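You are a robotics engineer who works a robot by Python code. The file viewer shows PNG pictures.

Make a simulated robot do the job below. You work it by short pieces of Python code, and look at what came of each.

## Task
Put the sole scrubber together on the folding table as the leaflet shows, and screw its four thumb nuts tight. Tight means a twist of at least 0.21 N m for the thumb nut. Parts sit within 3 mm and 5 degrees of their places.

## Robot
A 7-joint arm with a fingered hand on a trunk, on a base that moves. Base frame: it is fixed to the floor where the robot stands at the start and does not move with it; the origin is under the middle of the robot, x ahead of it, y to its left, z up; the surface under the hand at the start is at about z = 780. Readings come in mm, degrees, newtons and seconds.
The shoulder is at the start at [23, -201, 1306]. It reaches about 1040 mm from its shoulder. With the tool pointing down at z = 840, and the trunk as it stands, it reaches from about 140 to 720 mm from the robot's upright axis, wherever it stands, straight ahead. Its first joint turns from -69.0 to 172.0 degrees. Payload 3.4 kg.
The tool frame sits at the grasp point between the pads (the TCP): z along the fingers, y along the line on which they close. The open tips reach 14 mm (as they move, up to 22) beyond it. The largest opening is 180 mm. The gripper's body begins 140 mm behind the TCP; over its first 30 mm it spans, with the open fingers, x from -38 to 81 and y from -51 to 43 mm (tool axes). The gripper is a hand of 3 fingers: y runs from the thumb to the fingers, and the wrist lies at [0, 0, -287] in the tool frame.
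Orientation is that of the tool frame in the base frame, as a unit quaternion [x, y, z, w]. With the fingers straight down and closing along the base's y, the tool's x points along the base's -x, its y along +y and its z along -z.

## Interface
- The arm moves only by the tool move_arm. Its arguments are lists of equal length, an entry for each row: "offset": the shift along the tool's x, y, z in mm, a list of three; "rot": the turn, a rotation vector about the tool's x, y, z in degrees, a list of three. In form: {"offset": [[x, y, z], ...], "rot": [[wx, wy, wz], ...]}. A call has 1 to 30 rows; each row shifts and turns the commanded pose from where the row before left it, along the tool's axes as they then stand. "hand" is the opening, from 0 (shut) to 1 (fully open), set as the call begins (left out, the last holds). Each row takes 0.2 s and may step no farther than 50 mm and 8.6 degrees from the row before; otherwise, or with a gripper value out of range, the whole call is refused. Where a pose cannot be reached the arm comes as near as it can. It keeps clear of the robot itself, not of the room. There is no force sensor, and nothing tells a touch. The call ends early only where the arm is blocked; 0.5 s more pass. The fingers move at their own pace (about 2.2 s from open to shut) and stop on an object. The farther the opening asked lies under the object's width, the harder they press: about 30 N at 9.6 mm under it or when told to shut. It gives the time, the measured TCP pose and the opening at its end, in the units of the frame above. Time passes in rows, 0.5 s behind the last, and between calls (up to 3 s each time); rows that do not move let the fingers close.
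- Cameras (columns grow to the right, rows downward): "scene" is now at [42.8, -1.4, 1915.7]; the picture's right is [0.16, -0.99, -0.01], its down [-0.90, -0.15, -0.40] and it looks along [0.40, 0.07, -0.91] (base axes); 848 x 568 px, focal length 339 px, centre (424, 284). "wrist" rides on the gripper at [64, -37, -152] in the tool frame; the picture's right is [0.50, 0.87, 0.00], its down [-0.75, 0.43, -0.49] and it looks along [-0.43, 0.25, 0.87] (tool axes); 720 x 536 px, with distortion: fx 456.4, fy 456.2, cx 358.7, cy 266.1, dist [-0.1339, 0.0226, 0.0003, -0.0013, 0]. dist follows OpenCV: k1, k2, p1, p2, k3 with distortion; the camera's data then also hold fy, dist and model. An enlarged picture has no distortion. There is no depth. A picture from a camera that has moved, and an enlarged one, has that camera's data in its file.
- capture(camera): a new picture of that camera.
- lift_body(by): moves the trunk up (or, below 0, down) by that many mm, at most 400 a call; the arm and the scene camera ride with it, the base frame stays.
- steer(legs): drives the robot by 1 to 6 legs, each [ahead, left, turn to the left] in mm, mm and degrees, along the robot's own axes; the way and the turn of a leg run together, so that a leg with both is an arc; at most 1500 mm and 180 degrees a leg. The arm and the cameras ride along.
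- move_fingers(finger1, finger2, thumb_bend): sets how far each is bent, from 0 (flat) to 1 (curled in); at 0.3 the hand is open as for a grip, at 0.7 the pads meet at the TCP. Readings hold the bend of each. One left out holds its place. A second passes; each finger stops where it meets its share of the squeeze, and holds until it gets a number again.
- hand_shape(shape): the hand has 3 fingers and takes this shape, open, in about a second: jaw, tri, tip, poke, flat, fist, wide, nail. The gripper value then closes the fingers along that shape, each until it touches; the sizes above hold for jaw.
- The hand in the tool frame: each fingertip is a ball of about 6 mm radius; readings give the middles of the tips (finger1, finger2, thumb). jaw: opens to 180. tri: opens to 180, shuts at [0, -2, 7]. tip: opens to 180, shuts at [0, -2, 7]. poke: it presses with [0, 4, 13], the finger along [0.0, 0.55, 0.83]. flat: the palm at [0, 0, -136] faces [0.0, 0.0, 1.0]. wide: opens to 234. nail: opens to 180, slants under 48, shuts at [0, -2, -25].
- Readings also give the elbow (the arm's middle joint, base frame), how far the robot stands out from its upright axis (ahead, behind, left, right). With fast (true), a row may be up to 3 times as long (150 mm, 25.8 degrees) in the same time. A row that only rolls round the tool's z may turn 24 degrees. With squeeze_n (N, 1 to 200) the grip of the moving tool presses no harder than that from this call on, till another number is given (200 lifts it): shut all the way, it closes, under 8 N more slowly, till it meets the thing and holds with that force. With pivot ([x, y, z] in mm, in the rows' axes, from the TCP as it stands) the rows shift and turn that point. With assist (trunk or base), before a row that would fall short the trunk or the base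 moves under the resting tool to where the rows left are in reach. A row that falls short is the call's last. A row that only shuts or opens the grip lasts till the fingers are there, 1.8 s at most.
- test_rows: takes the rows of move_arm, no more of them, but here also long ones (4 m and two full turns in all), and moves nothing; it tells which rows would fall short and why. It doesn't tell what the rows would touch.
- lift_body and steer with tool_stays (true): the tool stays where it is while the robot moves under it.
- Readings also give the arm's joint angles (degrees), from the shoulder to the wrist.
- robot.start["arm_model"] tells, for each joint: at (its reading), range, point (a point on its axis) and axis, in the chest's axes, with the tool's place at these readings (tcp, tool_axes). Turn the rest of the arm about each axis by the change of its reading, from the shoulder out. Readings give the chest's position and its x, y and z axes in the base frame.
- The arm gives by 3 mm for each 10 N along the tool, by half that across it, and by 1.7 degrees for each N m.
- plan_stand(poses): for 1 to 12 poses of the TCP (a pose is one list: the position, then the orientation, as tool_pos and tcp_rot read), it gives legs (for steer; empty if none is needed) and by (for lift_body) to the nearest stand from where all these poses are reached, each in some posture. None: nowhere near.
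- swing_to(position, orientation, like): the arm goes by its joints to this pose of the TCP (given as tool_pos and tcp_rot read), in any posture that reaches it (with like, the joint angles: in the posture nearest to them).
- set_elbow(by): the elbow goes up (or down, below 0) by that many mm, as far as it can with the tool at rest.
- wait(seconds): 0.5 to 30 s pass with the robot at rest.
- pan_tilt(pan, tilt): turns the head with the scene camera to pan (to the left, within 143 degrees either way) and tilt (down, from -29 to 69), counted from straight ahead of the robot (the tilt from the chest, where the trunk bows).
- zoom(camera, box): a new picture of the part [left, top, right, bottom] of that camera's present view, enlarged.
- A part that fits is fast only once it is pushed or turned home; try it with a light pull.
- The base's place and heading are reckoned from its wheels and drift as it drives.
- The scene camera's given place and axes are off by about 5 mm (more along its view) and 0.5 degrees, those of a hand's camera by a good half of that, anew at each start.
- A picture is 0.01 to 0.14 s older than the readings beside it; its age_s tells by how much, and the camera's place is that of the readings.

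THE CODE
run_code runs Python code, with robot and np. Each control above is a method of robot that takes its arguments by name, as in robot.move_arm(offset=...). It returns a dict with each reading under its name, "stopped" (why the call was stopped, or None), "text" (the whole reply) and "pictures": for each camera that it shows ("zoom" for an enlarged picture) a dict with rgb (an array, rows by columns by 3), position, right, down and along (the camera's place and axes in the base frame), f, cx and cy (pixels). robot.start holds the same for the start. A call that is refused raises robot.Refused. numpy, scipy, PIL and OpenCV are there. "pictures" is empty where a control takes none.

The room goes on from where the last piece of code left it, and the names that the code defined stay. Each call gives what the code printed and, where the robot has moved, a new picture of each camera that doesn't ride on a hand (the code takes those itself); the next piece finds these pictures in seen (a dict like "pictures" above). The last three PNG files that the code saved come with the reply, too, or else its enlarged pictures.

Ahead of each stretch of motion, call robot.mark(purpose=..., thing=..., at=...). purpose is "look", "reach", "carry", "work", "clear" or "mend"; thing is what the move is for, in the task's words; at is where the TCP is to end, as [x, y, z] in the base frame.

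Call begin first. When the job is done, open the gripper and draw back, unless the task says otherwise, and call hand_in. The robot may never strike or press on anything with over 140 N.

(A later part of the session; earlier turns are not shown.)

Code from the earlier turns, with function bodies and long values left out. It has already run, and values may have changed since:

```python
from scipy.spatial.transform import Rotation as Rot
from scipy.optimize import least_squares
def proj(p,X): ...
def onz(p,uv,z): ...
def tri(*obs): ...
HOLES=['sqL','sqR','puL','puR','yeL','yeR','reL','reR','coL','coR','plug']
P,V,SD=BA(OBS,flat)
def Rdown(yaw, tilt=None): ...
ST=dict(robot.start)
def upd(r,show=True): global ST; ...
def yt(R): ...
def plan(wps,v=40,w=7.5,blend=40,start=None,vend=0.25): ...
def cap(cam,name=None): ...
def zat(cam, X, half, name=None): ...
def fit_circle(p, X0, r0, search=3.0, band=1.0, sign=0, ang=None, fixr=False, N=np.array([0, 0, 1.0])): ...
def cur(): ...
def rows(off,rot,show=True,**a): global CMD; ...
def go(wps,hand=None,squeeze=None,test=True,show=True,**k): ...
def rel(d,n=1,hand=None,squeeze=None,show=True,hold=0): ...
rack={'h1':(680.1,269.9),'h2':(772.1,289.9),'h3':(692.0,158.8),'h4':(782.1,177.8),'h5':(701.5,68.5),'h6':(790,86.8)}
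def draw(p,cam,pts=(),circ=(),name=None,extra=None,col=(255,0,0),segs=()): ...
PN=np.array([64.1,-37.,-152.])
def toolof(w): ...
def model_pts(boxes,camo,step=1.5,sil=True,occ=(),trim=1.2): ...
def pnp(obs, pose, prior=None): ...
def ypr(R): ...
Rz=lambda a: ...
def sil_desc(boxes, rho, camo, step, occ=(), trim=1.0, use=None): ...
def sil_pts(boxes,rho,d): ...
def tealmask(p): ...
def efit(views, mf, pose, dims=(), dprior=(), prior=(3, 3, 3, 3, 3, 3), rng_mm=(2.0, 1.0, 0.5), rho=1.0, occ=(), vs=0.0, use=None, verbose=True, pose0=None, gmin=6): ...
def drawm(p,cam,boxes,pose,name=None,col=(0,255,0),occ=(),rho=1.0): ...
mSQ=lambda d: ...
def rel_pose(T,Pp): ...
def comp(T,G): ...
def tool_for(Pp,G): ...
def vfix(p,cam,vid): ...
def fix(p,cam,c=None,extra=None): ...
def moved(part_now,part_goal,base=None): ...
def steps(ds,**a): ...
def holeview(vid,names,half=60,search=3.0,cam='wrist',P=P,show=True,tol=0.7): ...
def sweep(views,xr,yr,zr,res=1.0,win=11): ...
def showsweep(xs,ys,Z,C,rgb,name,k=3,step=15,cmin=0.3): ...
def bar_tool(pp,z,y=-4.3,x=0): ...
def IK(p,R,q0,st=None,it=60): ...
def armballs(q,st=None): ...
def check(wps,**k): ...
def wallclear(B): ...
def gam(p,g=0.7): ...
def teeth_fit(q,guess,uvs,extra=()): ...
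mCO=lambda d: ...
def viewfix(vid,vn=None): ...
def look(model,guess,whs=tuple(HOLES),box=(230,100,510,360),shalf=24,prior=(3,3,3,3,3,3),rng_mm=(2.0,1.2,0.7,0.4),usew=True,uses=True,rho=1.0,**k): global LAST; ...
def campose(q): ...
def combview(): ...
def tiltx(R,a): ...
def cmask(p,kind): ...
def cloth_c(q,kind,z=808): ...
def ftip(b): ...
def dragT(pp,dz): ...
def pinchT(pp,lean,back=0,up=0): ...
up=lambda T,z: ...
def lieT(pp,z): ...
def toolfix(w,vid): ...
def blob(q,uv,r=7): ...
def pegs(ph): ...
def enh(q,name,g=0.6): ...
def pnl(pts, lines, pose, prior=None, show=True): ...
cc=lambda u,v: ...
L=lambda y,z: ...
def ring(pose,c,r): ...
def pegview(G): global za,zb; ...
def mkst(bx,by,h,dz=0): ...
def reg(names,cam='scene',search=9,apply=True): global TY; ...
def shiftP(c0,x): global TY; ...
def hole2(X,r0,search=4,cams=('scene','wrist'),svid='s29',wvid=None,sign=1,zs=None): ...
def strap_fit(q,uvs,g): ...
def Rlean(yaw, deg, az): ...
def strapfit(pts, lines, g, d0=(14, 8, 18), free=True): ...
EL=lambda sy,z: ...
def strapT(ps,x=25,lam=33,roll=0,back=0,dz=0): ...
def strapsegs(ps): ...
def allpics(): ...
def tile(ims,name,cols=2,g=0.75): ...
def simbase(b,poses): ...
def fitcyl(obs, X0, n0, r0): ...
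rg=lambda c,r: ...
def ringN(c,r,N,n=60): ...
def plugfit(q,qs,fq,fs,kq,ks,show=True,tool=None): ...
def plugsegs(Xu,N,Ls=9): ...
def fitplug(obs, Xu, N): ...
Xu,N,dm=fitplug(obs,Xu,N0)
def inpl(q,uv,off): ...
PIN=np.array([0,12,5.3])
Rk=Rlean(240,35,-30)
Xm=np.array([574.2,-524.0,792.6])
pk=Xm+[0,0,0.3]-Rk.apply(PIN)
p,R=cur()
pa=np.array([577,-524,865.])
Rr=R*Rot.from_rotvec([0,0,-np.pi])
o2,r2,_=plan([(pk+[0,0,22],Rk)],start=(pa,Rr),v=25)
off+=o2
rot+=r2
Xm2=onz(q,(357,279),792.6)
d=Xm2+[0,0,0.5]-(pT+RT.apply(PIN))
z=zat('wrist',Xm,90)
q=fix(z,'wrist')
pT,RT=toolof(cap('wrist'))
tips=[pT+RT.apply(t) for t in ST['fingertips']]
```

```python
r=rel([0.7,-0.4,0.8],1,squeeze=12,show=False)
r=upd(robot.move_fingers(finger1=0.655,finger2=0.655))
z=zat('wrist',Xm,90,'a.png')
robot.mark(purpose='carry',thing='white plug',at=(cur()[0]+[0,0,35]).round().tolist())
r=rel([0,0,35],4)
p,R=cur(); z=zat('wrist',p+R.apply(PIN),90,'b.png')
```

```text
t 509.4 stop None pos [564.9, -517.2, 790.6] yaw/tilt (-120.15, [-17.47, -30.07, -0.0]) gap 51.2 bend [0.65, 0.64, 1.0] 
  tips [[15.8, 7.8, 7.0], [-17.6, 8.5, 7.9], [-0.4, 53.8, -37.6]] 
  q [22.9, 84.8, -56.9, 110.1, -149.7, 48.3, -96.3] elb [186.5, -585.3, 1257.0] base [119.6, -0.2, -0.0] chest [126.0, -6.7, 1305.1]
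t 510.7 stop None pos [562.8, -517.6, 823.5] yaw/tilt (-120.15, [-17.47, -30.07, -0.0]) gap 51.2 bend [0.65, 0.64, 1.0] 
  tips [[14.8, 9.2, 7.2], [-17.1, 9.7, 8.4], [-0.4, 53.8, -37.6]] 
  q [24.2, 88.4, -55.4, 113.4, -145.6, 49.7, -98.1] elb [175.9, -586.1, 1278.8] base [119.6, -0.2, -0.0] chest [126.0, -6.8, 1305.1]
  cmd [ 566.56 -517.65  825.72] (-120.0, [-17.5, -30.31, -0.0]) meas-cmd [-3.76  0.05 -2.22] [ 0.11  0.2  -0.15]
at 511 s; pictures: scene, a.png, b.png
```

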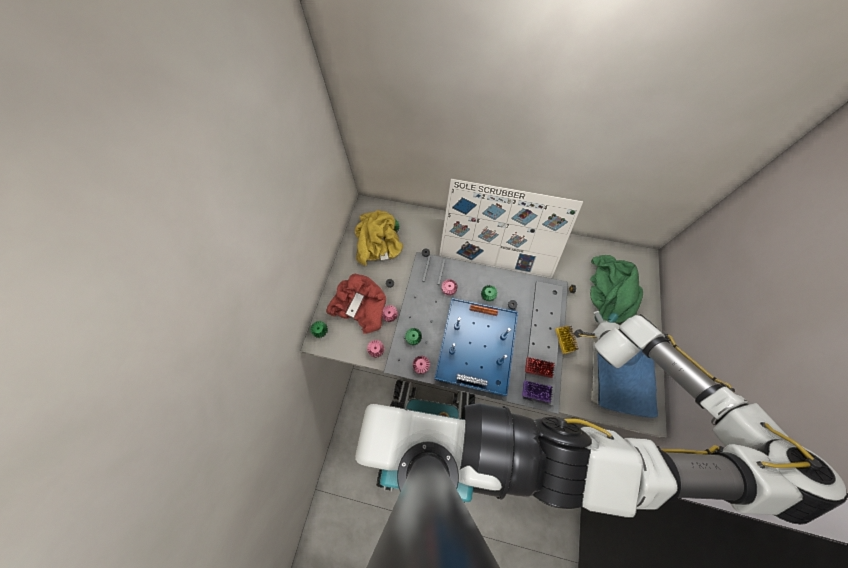

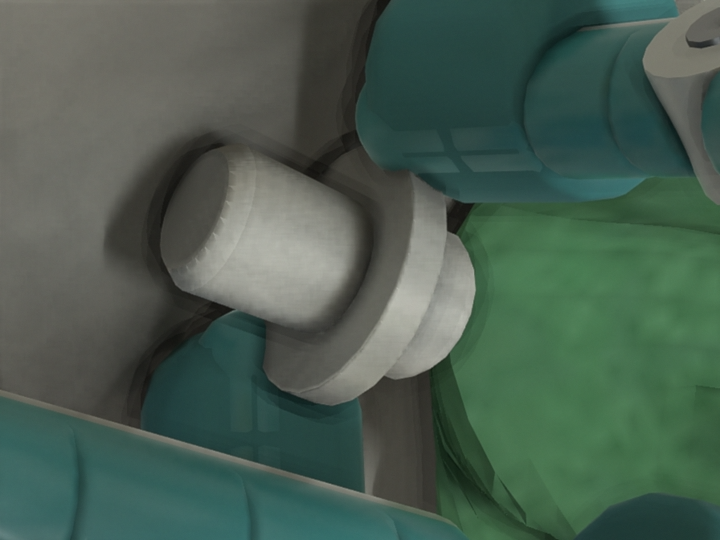

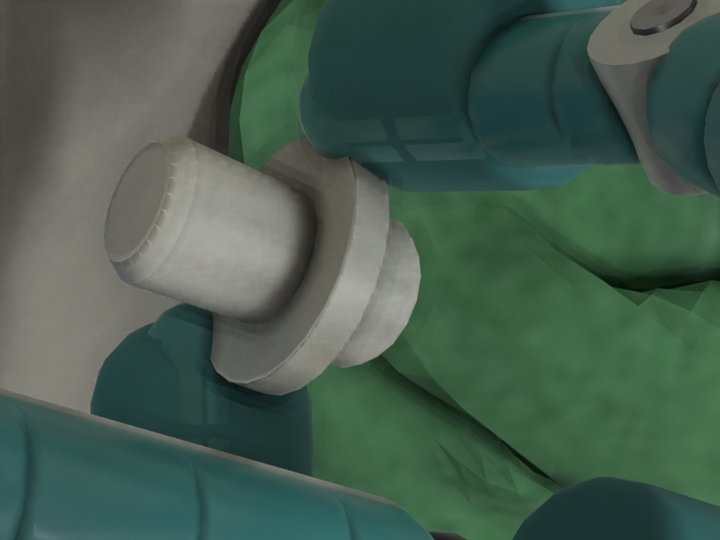

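```python
q=fix(z,'wrist'); pT,RT=toolof(cap('wrist'))
def fitplug2(obs,Xu,N,sp=(3,3,3)):
    def res(x):
        X=Xu+x[:3]; n=N+x[3:6]; n=n/np.linalg.norm(n); r=[]
        for q_,uv,h,rad in obs:
            U=proj(q_,ringN(X+h*n,rad,n,720)); r.append(np.min(np.linalg.norm(U-np.array(uv),axis=1))*np.linalg.norm(X-q_['position'])/q_['f']/0.2)
        return np.r_[r,x[:3]/np.array(sp),x[3:6]/0.2]
    so=least_squares(res,np.zeros(6),x_scale=[1,1,1,.1,.1,.1],diff_step=None,loss='soft_l1'); x=so.x; n=N+x[3:6]; print((so.fun*0.2).round(2)); return Xu+x[:3],n/np.linalg.norm(n)
obs=[(q,u,19,5.8) for u in((105,228),(120,180),(155,142),(167,170),(152,225),(118,261))]+[(q,u,3,13.2) for u in((212,350),(225,379),(262,378),(305,335),(340,270),(356,200))]+[(q,u,0,13.2) for u in((280,394),(325,368),(362,315),(386,240))]+[(q,u,3,7.1) for u in((316,225),(300,285),(265,320))]
Xg,Ng=fitplug2(obs,pT+RT.apply([0,14.5,6]),N,sp=(1.5,1.5,1.5))
PLG=(RT.inv().apply(Xg-pT),RT.inv().apply(Ng)); print(PLG,np.degrees(np.arccos(-PLG[1][2])))
draw(q,None,segs=plugsegs(Xg,Ng,8.5),name='b.png'); print(rack,{k:P[k] for k in P if k not in HOLES})
```

```text
[ 0.08  0.02  0.1   0.04  0.05  0.08  0.18  0.16  0.16  0.37  0.18  0.04  0.25  0.59  0.72  0.65  0.27  0.1   0.26 -0.6   0.35 -0.04 -0.   -0.04
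 -0.04]
(array([ 0.04, 10.02,  3.28]), array([-0.03, -0.98, -0.22])) 77.40789207154741
{'h1': (680.1, 269.9), 'h2': (772.1, 289.9), 'h3': (692.0, 158.8), 'h4': (782.1, 177.8), 'h5': (701.5, 68.5), 'h6': (790, 86.8)} {'h1': array([ 473.82, -298.76,  802.7 ]), 'h2': array([ 470.73, -348.78,  802.61]), 'h3': array([ 538.73, -302.82,  802.74]), 'nut3': array([ 596.08, -220.52,  810.39]), 'sqA': array([ 761.09, -405.38,  790.84]), 'sqB': array([ 771.27, -499.09,  790.75]), 'sqC': array([ 762.05, -405.34,  807.42]), 'sqD': array([ 773.17, -499.89,  807.04]), 'sqE': array([ 768.33, -406.26,  823.62]), 'stFL': array([486.76, -40.89, 908.43]), 'stFR': array([ 477.07, -196.76,  908.43]), 'stNR': array([ 393.18, -191.61,  908.42]), 'stNL': array([402.83, -35.74, 908.4 ]), 'h4': array([ 535.65, -352.86,  802.67]), 'h5': array([ 593.63, -306.23,  802.74]), 'h6': array([ 590.55, -356.19,  802.7 ])}
at 511 s; pictures: b.png
```

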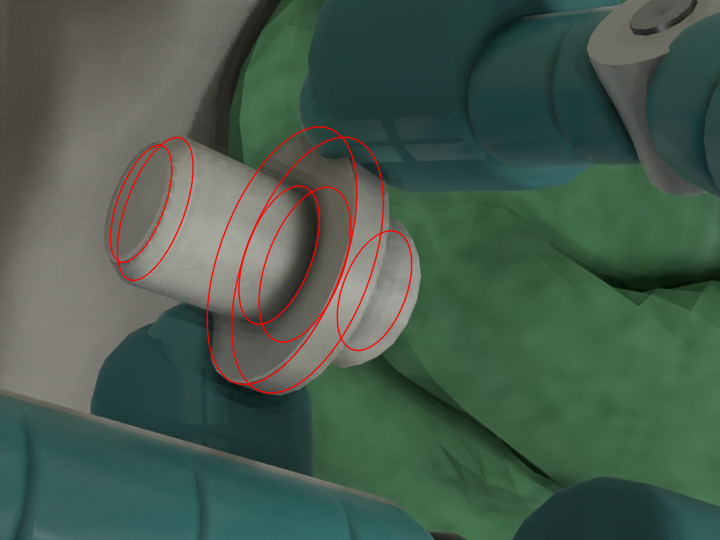

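```python
pT=np.array(z['position'])-RT.apply(PN)
obs=[(q,u,20,5.8) for u in((105,228),(120,180),(155,142),(167,170),(152,225),(118,261))]+[(q,u,3.6,13.2) for u in((212,350),(225,379),(262,378),(305,335),(340,270),(356,200))]+[(q,u,0,13.2) for u in((280,394),(325,368),(362,315),(386,240))]+[(q,u,3.6,7.1) for u in((316,225),(300,285),(265,320))]
Xg,Ng=fitplug2(obs,pT+RT.apply([0,14.5,6]),N,sp=(1.5,1.5,1.5))
PLG=(RT.inv().apply(Xg-pT),RT.inv().apply(Ng)); print(PLG,np.degrees(np.arccos(-PLG[1][2])))
def plugsegs(Xu,N,Ls=8.5): return [ringN(Xu,13.2,N),ringN(Xu+3.6*N,13.2,N),ringN(Xu+3.6*N,7.1,N),ringN(Xu+20*N,5.8,N),ringN(Xu+18.5*N,7.1,N),ringN(Xu-6*N,8.2,N),ringN(Xu-Ls*N,6.5,N)]
draw(q,None,segs=plugsegs(Xg,Ng),name='b.png')
zs=zat('scene',[630,-345,802.7],30); qs=fix(zs,'scene')
for n_,X0,r0 in (('big',[667,-360,802.7],8.85),('h5',P['h5'],4.4),('h6',P['h6'],4.4)):
    c=fit_circle(qs,X0,r0,search=4); print(n_,c)
    if n_=='big': RH=c[0]
draw(qs,None,segs=[ringN(RH,8.85,np.array([0,0,1.]))],name='c.png');
```

```text
[ 0.05  0.03  0.16  0.08  0.16  0.24  0.17  0.21  0.07  0.32  0.18  0.05  0.06  0.19  0.25  0.17  0.28  0.13  0.29 -0.37  0.04 -0.21  0.   -0.03
 -0.04]
(array([-1.1 , 11.48,  5.84]), array([-0.02, -0.98, -0.21])) 77.61277541631378
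big (array([ 670.28, -366.03,  802.7 ]), np.float64(8.878741284984175), 0.03531085405739221, 1.0)
h5 (array([ 593.69, -306.27,  802.74]), np.float64(4.901248643265521), 0.02439176788659313, 1.0)
h6 (array([ 590.61, -356.25,  802.7 ]), np.float64(4.898953429387633), 0.03232767097273047, 1.0)
at 511 s; pictures: b.png, c.png
```

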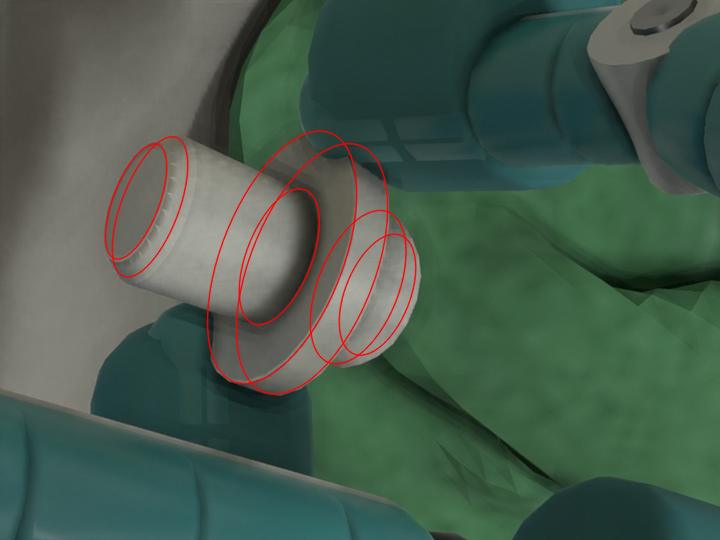

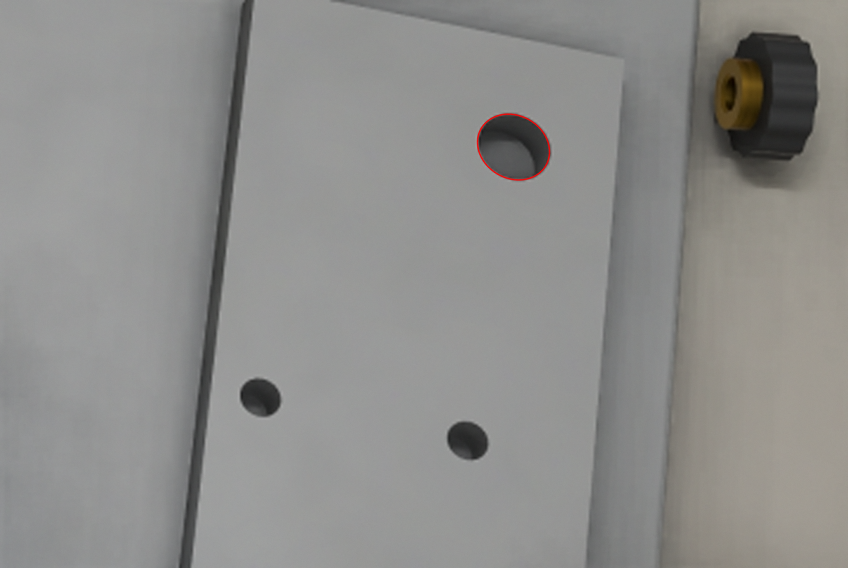

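```python
Rp=Rlean(105,60,15); ptS=PLG[0]-5*PLG[1]   # point on the spigot's axis
print(Rp.apply(PLG[1]))
pp=RH+[0,0,14.5]-Rp.apply(PLG[0]); pp[:2]=(RH-Rp.apply(ptS))[:2]; print(pp)
wps=[([585,-490,875],Rlean(215,39,-22)),([620,-440,885],Rlean(170,48,-7)),([655,-385,870],Rlean(125,57,9)),(pp+[0,0,25],Rp)]
check(wps,v=30,w=8.2,blend=25); 
robot.mark(purpose='carry',thing='white plug (to the rack, to grip it anew by its knob)',at=pp.round().tolist())
r=go(wps,v=30,w=8.2,blend=25)
p,R=cur(); w=cap('wrist','a.png'); z=zat('wrist',p+R.apply(PIN)-[0,0,12],120,'b.png'); zs=zat('scene',RH+[0,0,20],22,'c.png')
```

```text
[0.29 0.1  0.95]
[ 672.66 -366.43  830.07]
rows 22 q end [ -12.   73.  -16.  107. -152.   11.   39.] err 0.1 clear {'right': (48, 'elbow'), 'left': (727, 'upper'), 'far': (343, 'cam'), 'table': (117, 'hand')} | every row is in reach
t 516.4 stop None pos [672.4, -366.6, 854.2] yaw/tilt (105.02, [15.6, -57.95, 0.0]) gap 51.2 bend [0.65, 0.64, 1.0] 
  tips [[14.8, 9.2, 7.2], [-17.1, 9.7, 8.4], [-0.4, 53.8, -37.6]] 
  q [-13.9, 71.1, -13.1, 104.8, -141.3, 9.9, 26.4] elb [142.2, -563.1, 1167.7] base [119.6, -0.2, -0.0] chest [127.9, -6.7, 1302.5]
  cmd [ 672.66 -366.43  855.07] (105.0, [15.53, -57.96, 0.0]) meas-cmd [-0.26 -0.17 -0.87] [ 0.04 -0.    0.04]
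at 516 s; pictures: scene, a.png, b.png, c.png
```

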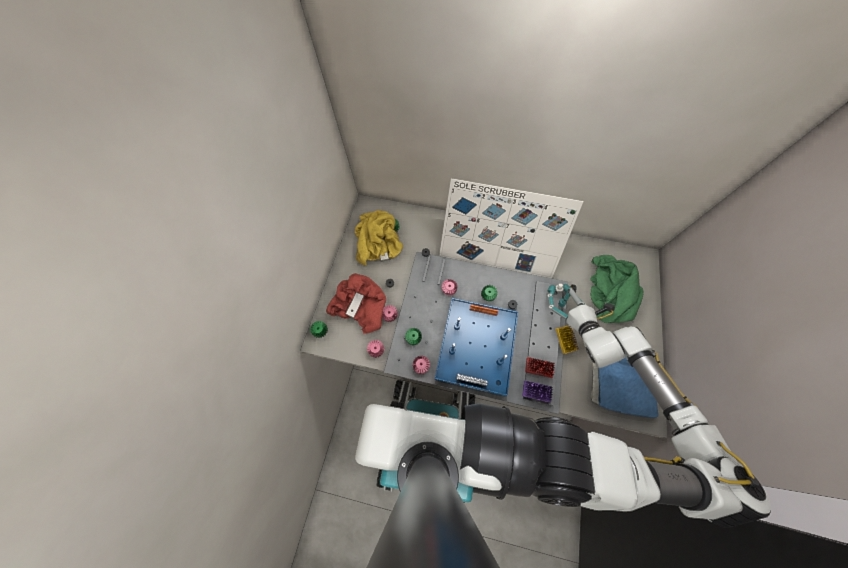

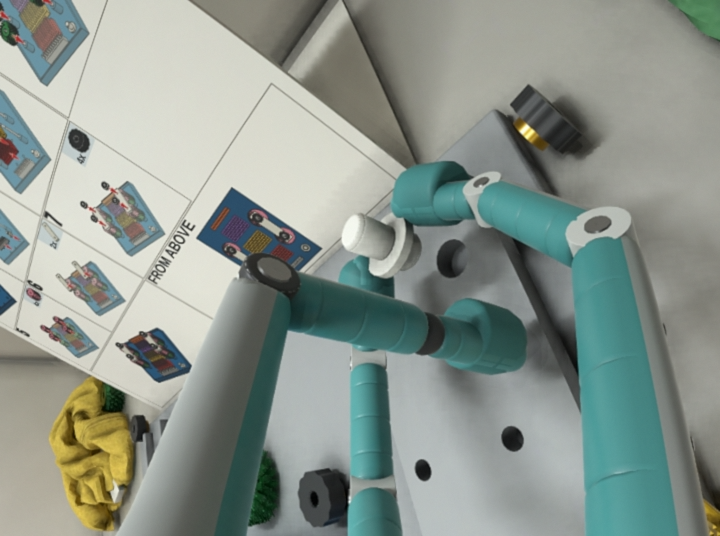

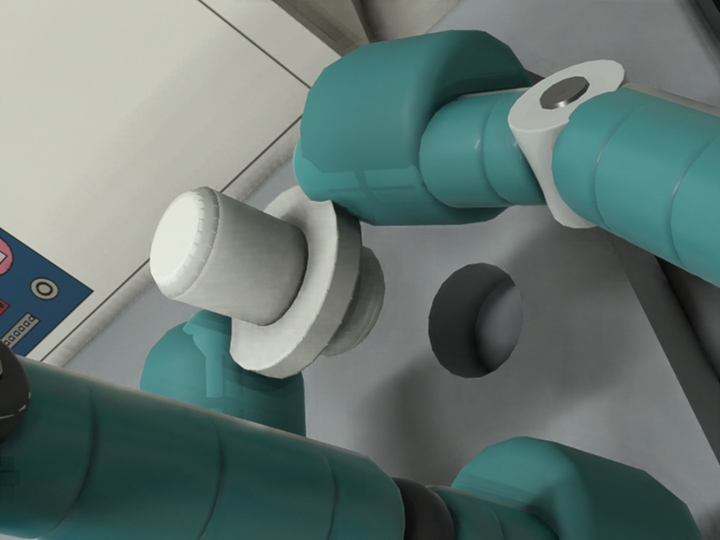

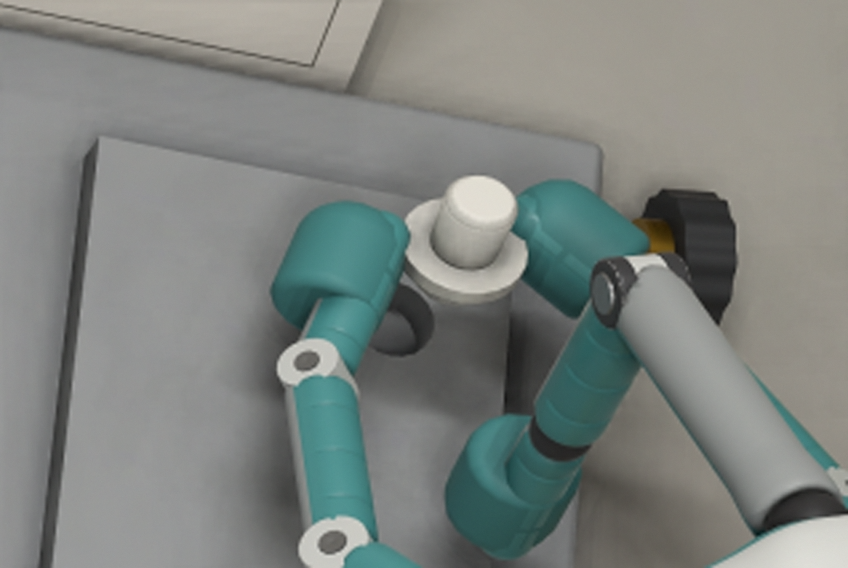

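```python
q=fix(z,'wrist'); qs=fix(zs,'scene'); RT=toolof(w)[1]; pT=np.array(z['position'])-RT.apply(PN)
hw=fit_circle(q,RH,8.87,search=4); print(hw, hw[0]-RH)
q=dict(q); q['position']=np.array(q['position'])-(hw[0]-RH); pT=pT-(hw[0]-RH)
obs=[(q,u,20,5.8) for u in((152,258),(165,218),(195,190),(204,215),(192,258),(165,290))]+[(q,u,3.6,13.2) for u in((231,335),(240,365),(272,366),(310,325),(335,265),(335,212))]+[(q,u,0,13.2) for u in((285,377),(322,352),(352,300),(361,250))]+[(q,u,3.6,7.1) for u in((307,245),(292,298),(262,325))]
obs+=[(qs,u,3.6,13.2) for u in((406,240),(425,275),(470,294),(510,282),(528,255),(425,203))]+[(qs,u,20,5.8) for u in((452,195),(480,177),(512,200),(485,221))]
Xg,Ng=fitplug2(obs,pT+RT.apply(PLG[0]),RT.apply(PLG[1]),sp=(3,3,3))
print(Xg,Ng,RT.inv().apply(Xg-pT),RT.inv().apply(Ng), pT-CMD[0])
draw(q,None,segs=plugsegs(Xg,Ng),name='b.png');draw(qs,None,segs=plugsegs(Xg,Ng),name='c.png')
r=upd(robot.move_fingers(thumb_bend=0.89)); w=cap('wrist','a.png')
```

```text
(array([ 668.59, -365.4 ,  802.7 ]), np.float64(8.890438122523307), 0.023390989526350763, 1.0) [-1.69  0.63  0.  ]
[ 0.24  0.49  0.93  1.09  0.93  1.26  0.31  0.27  0.19  0.36  0.12  0.38  0.05  0.12  0.03  0.21  0.53  0.79  0.08  1.63  0.71  0.05  0.66  0.24
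  0.32  0.18  0.26  0.32  0.5  -0.09 -0.08  0.09 -0.04  0.01  0.01]
[ 669.17 -367.26  841.91] [0.25 0.11 0.96] [-0.21 11.06  3.77] [-0.04 -0.97 -0.25] [-1.23 -0.45 -1.69]
t 517.5 stop None pos [672.3, -366.6, 854.2] yaw/tilt (105.02, [15.6, -57.95, 0.0]) gap 26.0 bend [0.64, 0.65, 0.9] 
  tips [[17.3, 10.9, 8.3], [-14.9, 7.5, 6.9], [0.0, 36.2, -18.4]] 
  q [-13.9, 71.1, -13.1, 104.8, -141.3, 9.9, 26.4] elb [144.6, -561.0, 1170.2] base [119.6, -0.2, -0.0] chest [127.9, -6.7, 1302.5]
at 517 s; pictures: scene, b.png, c.png, a.png
```

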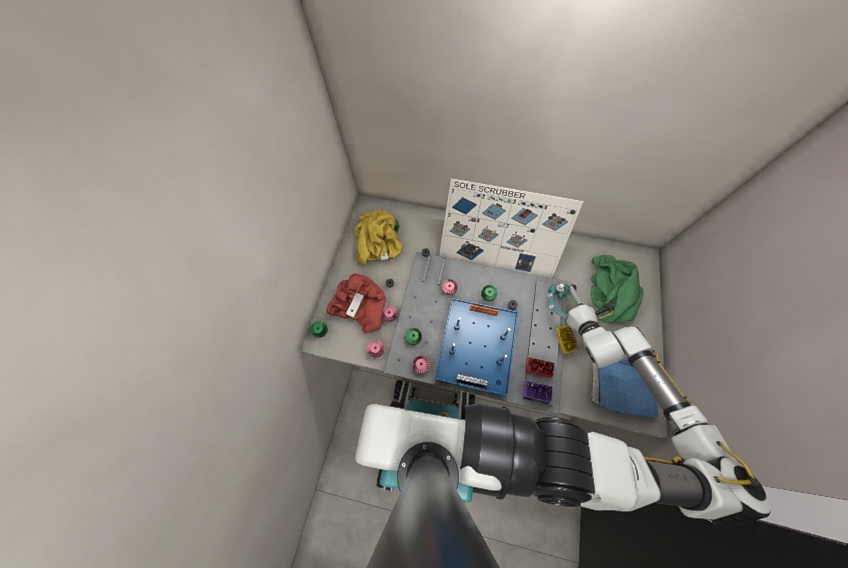

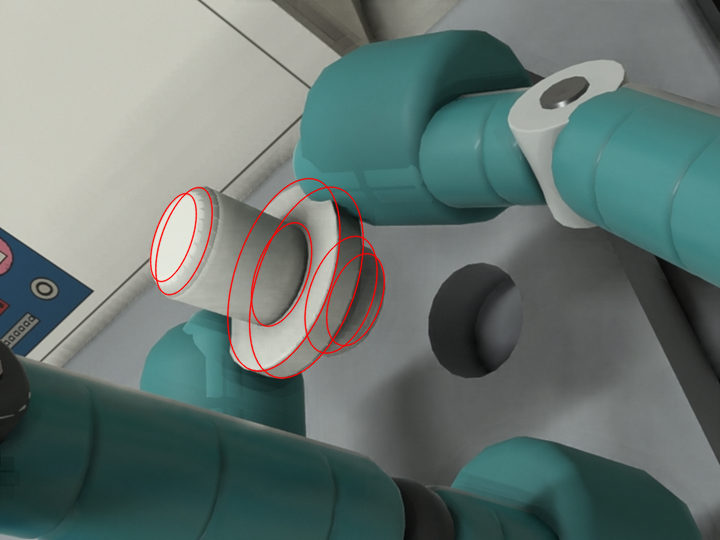

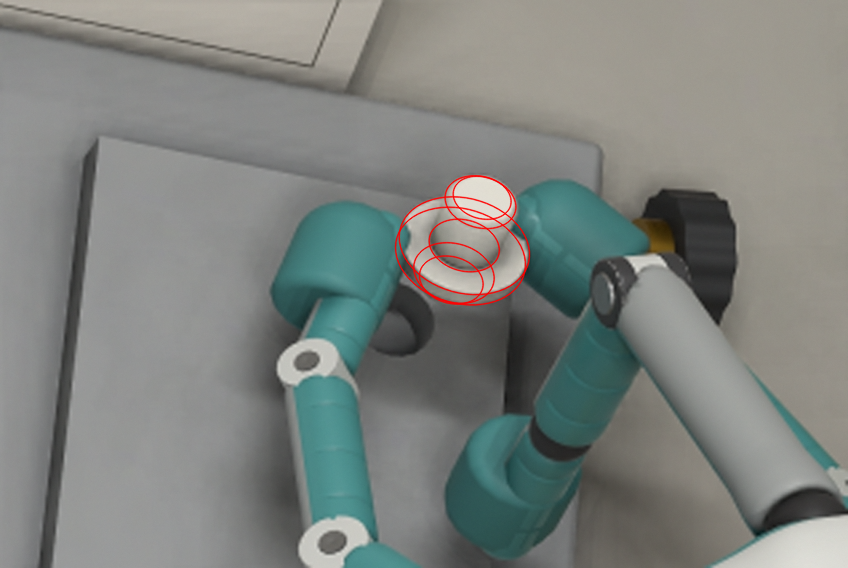

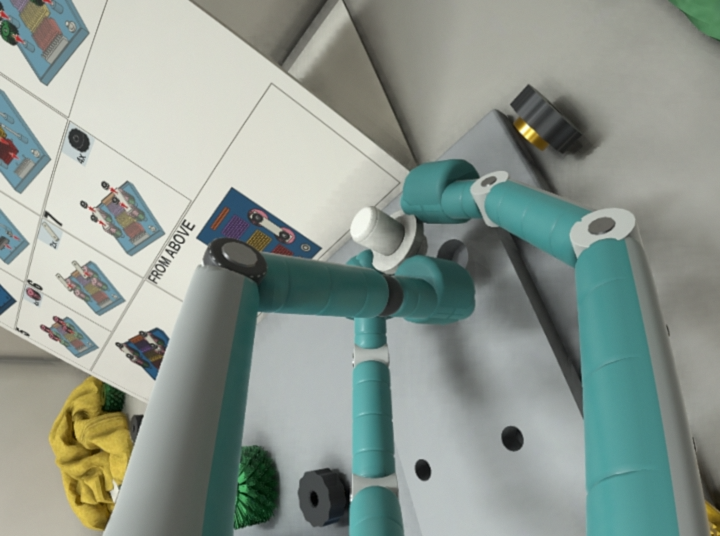

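```python
z=zat('wrist',p+R.apply(PIN)-[0,0,12],120,'b.png'); zs=zat('scene',RH+[0,0,20],22,'c.png')
```

```text
at 517 s; pictures: b.png, c.png
```

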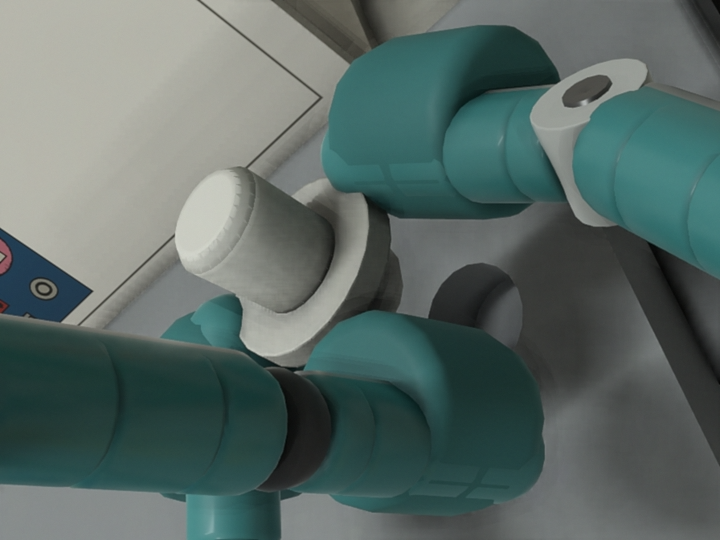

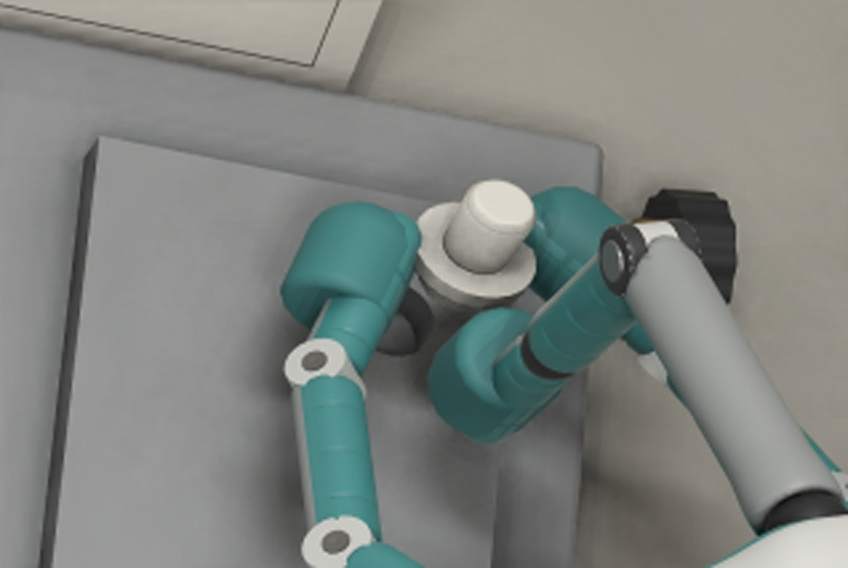

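```python
q=dict(fix(z,'wrist')); qs=fix(zs,'scene'); q['position']=np.array(q['position'])-(hw[0]-RH)
Xk,res=tri((q,(206,217)),(qs,(499,203))); Xf,res2=tri((q,(303,267)),(qs,(477,250))); print(Xk,res,Xf,res2,np.linalg.norm(Xk-Xf))
Ng=(Xk-Xf)/np.linalg.norm(Xk-Xf); Xg=Xf-3.6*Ng; print(Xg,Ng)
draw(q,None,segs=plugsegs(Xg,Ng),name='b.png');draw(qs,None,segs=plugsegs(Xg,Ng),name='c.png')
d=RH-(Xg-6*Ng); d[2]=RH[2]+16.5-Xg[2]; print(d)
```

```text
[ 674.56 -369.43  858.85] [0.01, 0.01] [ 669.57 -369.85  844.31] [0.31, 0.31] 15.373831932563553
[ 668.4  -369.95  840.91] [0.32 0.03 0.95]
[  3.83   4.09 -21.71]
at 517 s; pictures: b.png, c.png
```

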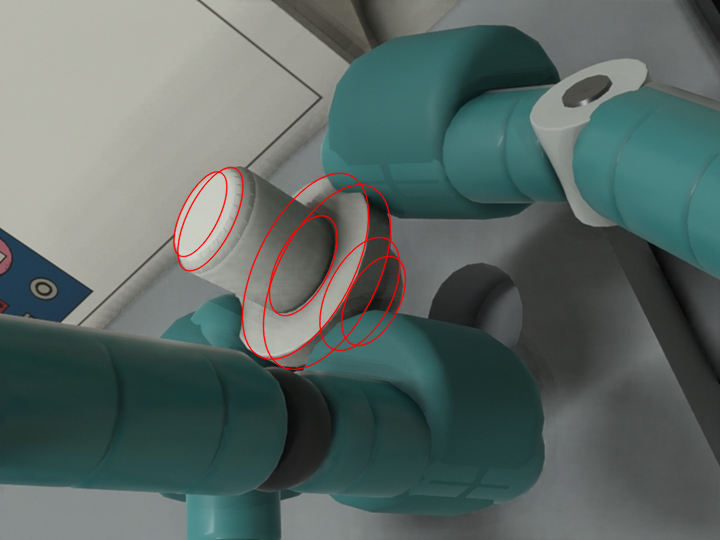

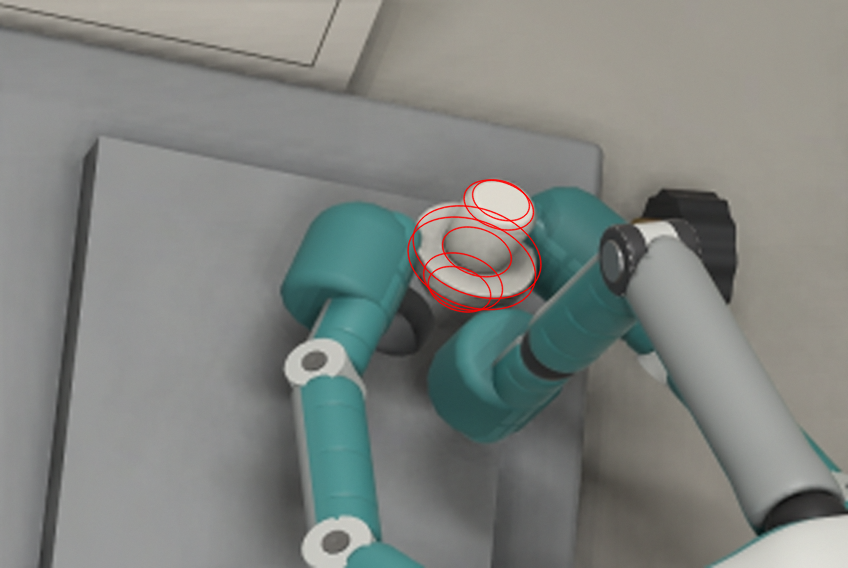

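```python
r=rel([3.8,4.1,-23.5],4)
z=zat('wrist',RH+[0,0,12],100); zs=zat('scene',RH+[0,0,15],16)
q=dict(fix(z,'wrist')); qs=fix(zs,'scene'); q['position']=np.array(q['position'])-(hw[0]-RH); Z=np.array([0,0,1.])
draw(q,None,segs=[ringN(RH,8.87,Z),[RH,RH+[0,0,40]]],name='b.png');draw(qs,None,segs=[ringN(RH,8.87,Z),[RH,RH+[0,0,40]]],name='c.png');
```

```text
t 518.6 stop None pos [674.9, -361.9, 831.3] yaw/tilt (105.02, [15.6, -57.95, 0.0]) gap 25.8 bend [0.64, 0.65, 0.89] 
  tips [[17.3, 10.9, 8.3], [-14.9, 7.5, 6.9], [0.0, 36.2, -18.4]] 
  q [-10.8, 68.2, -17.1, 101.9, -142.0, 8.8, 24.4] elb [142.8, -551.9, 1146.3] base [119.6, -0.2, -0.0] chest [127.9, -6.6, 1302.5]
  cmd [ 676.46 -362.33  831.57] (105.0, [15.53, -57.96, 0.0]) meas-cmd [-1.56  0.43 -0.27] [ 0.04 -0.    0.04]
at 519 s; pictures: scene, b.png, c.png
```

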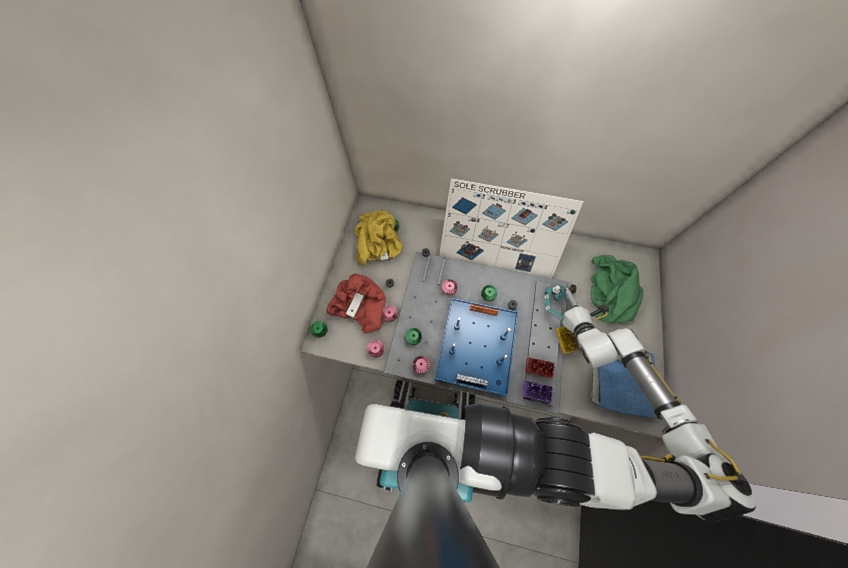

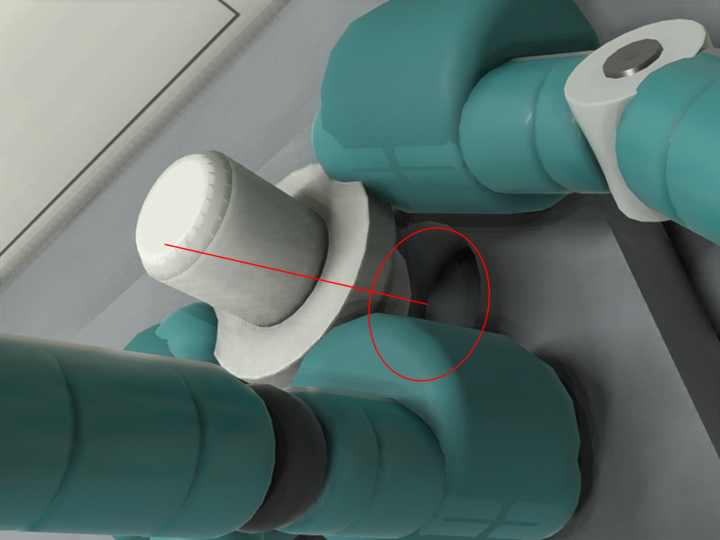

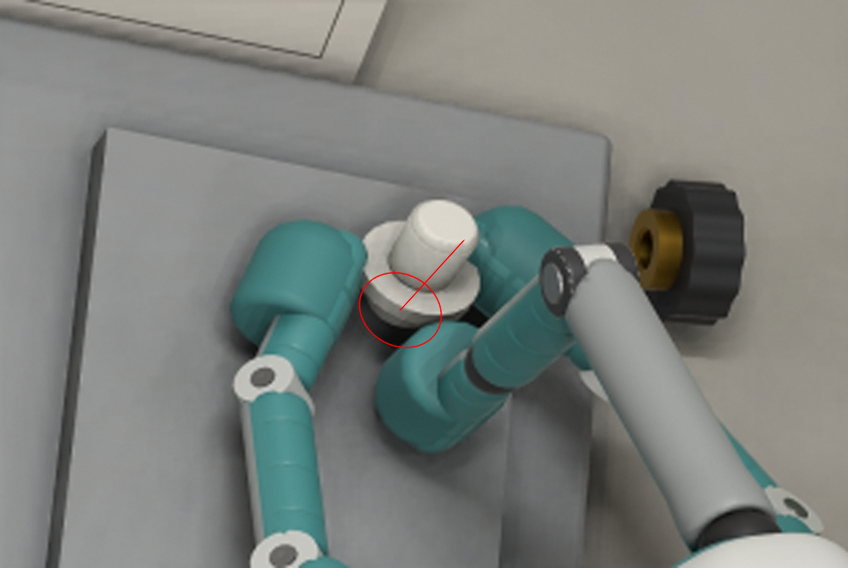

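```python
r=rel([0,0,-2],1,show=False)
r=upd(robot.move_fingers(finger1=0.6,finger2=0.6))
z=zat('wrist',RH+[0,0,12],100,'b.png'); zs=zat('scene',RH+[0,0,15],16,'c.png')
```

```text
t 520.9 stop None pos [673.2, -362.8, 830.3] yaw/tilt (105.1, [15.78, -57.73, 0.0]) gap 26.5 bend [0.6, 0.6, 0.89] 
  tips [[26.0, 12.8, 6.9], [-25.0, 14.2, 6.8], [0.5, 34.5, -16.7]] 
  q [-9.9, 68.5, -18.0, 101.6, -141.5, 8.9, 24.3] elb [148.9, -553.5, 1150.6] base [119.6, -0.2, -0.0] chest [125.3, -5.4, 1303.8]
at 521 s; pictures: scene, b.png, c.png
```

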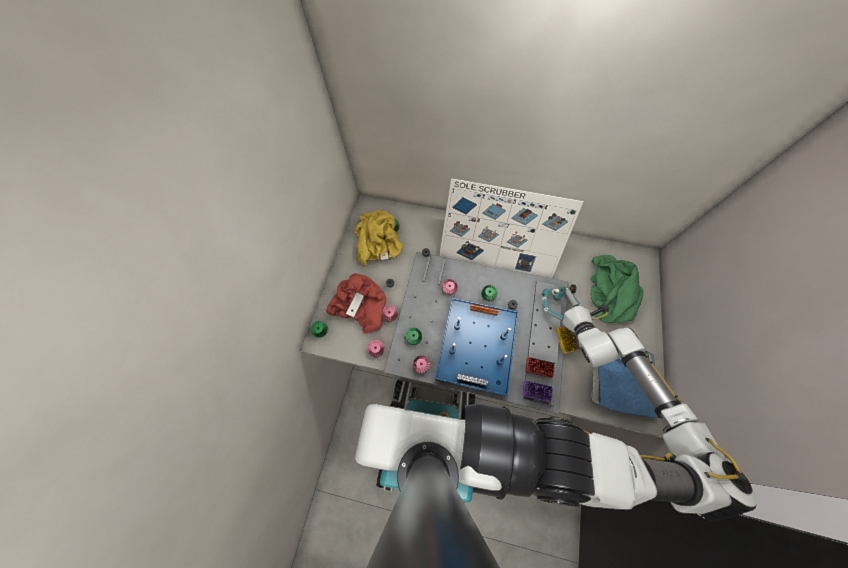

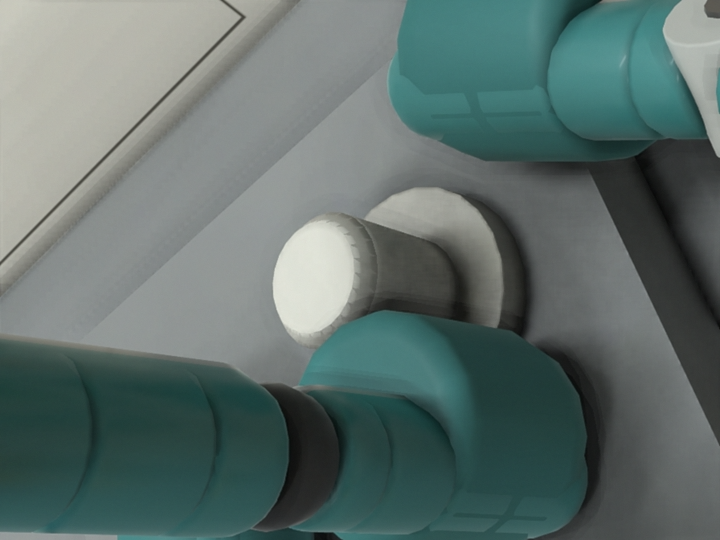

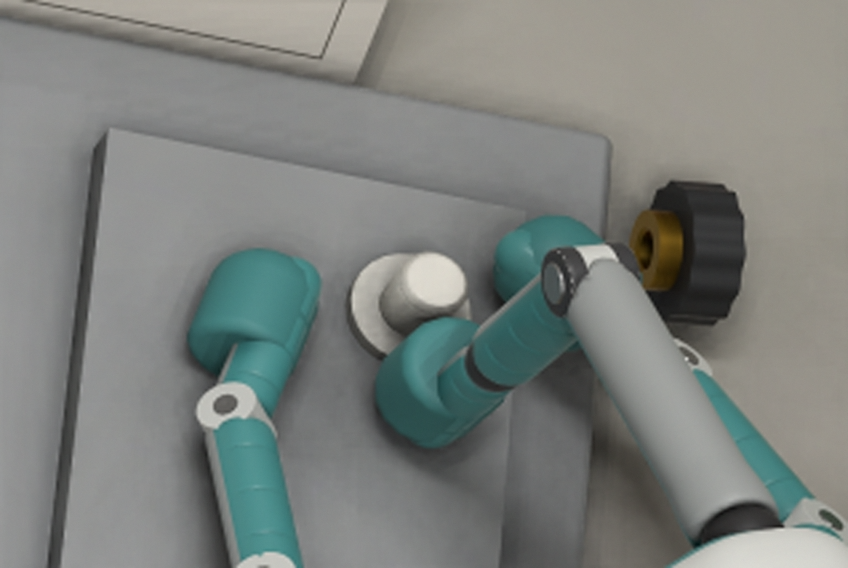

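```python
p,R=cur(); Rg=Rdown(140)
print(robot.plan_stand(poses=[[329,-193.5,822]+Rg.as_quat().tolist()]))
robot.mark(purpose='reach',thing='white plug',at=[670,-366,821])
r=go([(p+[-4,-1,32],Rlean(107,55,15))],v=22,vend=0.8,show=False)
wps=[(RH+[0,0,70],Rlean(125,20,15)),(RH+[0,0,42],Rg)]
check(wps,v=25)
r=go(wps,hand=0.3,v=25,blend=20)
z=zat('wrist',RH+[0,0,12],100,'b.png'); zs=zat('scene',RH+[0,0,15],16,'c.png')
```

```text
{'stopped': None, 'text': 'legs: []\nby: 0.0', 'legs': [], 'by': 0.0, 'pictures': {}}
rows 11 q end [  45.   53.  -45.   80. -116.   91.  -34.] err 0.2 clear {'right': (61, 'elbow'), 'left': (707, 'upper'), 'far': (171, 'cam'), 'table': (143, 'hand')} | every row is in reach
t 525.2 stop None pos [667.6, -365.6, 844.3] yaw/tilt (139.87, [0.15, 0.07, 0.0]) gap 53.8 bend [0.58, 0.58, 0.58] 
  tips [[29.0, 16.9, 7.3], [-29.0, 16.7, 6.5], [0.0, -33.1, 6.8]] 
  q [45.9, 54.0, -46.3, 80.3, -115.1, 90.4, -33.4] elb [338.8, -497.2, 1145.4] base [119.7, -0.2, -0.0] chest [128.5, -6.0, 1303.0]
  cmd [ 670.28 -366.03  844.7 ] (140.0, [0.0, 0.0, 0.0]) meas-cmd [-2.68  0.43 -0.4 ] [ 0.15  0.07 -0.13]
at 525 s; pictures: scene, b.png, c.png
```

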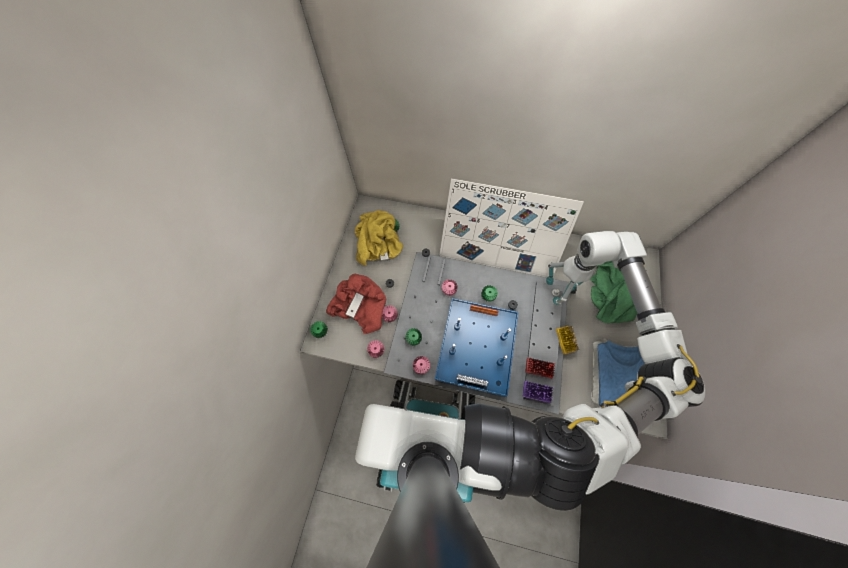

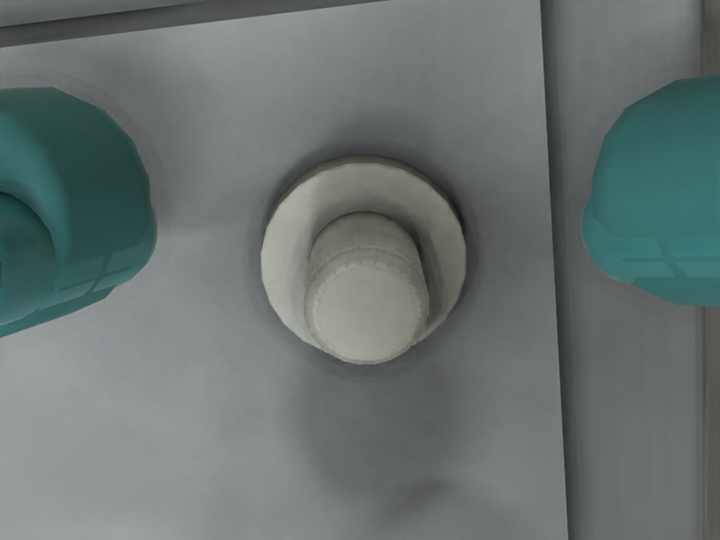

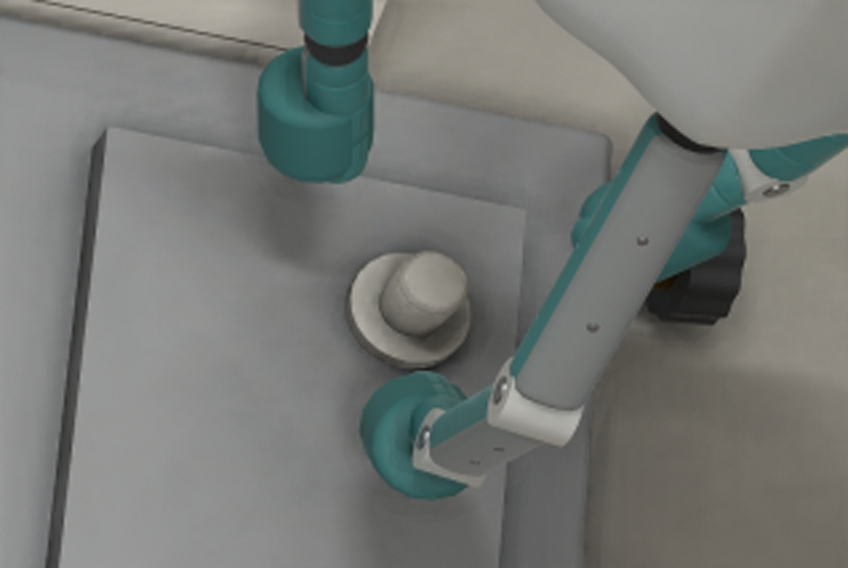

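```python
q=fix(z,'wrist'); qs=fix(zs,'scene'); RT=Rot.from_quat(ST['tcp_rot']); pT=np.array(z['position'])-RT.apply(PN)
cf=fit_circle(q,RH+[0,0,3.5],12.6,search=4,ang=(0,360)); ck=fit_circle(q,RH+[0,0,19.5],5.9,search=4); print(cf,ck,pT)
print(fit_circle(qs,RH+[0,0,3.5],12.6,search=2),fit_circle(qs,RH+[0,0,19.5],5.9,search=2))
d=np.r_[cf[0][:2],820.7]-pT; print(d)
r=go([(cur()[0]+d,Rg)],hand=0.125,v=7)
r=rel([0,0,0],1,hand=0.035,squeeze=15,hold=2)
p,R=cur(); z=zat('wrist',RH+[0,0,12],80,'b.png'); zs=zat('scene',RH+[0,0,15],16,'c.png')
```

```text
(array([ 668.32, -366.43,  806.2 ]), np.float64(13.010703076206909), 0.0384992716524548, 0.9333333333333333) (array([ 668.14, -366.34,  822.2 ]), np.float64(6.493454491061043), 0.09859423345797708, 0.875) [ 667.36 -365.88  843.72]
(array([ 669.49, -367.05,  806.2 ]), np.float64(12.938527794118183), 0.04378308439763956, 1.0) (array([ 669.53, -366.95,  822.2 ]), np.float64(6.376502204676152), 0.08198146773581583, 0.9166666666666666)
[  0.95  -0.55 -23.02]
t 526.8 stop None pos [669.2, -365.9, 820.9] yaw/tilt (139.87, [0.15, 0.07, 0.0]) gap 22.3 bend [0.65, 0.65, 0.65] 
  tips [[15.4, 7.6, 7.3], [-15.3, 8.0, 7.1], [0.3, -17.6, 6.9]] 
  q [44.7, 53.0, -46.9, 78.3, -115.9, 88.0, -34.2] elb [336.4, -493.1, 1139.1] base [119.6, -0.2, -0.0] chest [128.5, -6.0, 1303.0]
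  cmd [ 671.23 -366.58  821.68] (140.0, [0.0, 0.0, 0.0]) meas-cmd [-2.03  0.68 -0.78] [ 0.15  0.07 -0.13]
t 528.1 stop None pos [669.3, -366.1, 821.3] yaw/tilt (139.87, [0.15, 0.07, 0.0]) gap 14.7 bend [0.68, 0.67, 0.66] 
  tips [[10.1, 6.0, 6.7], [-10.5, 5.8, 7.5], [-0.6, -13.0, 6.5]] 
  q [44.7, 53.0, -46.9, 78.4, -116.0, 88.1, -34.2] elb [336.4, -493.1, 1139.1] base [119.6, -0.2, -0.0] chest [128.4, -5.9, 1303.0]
  cmd [ 671.23 -366.58  821.68] (140.0, [0.0, 0.0, 0.0]) meas-cmd [-1.93  0.48 -0.38] [ 0.15  0.07 -0.13]
at 528 s; pictures: scene, b.png, c.png
```

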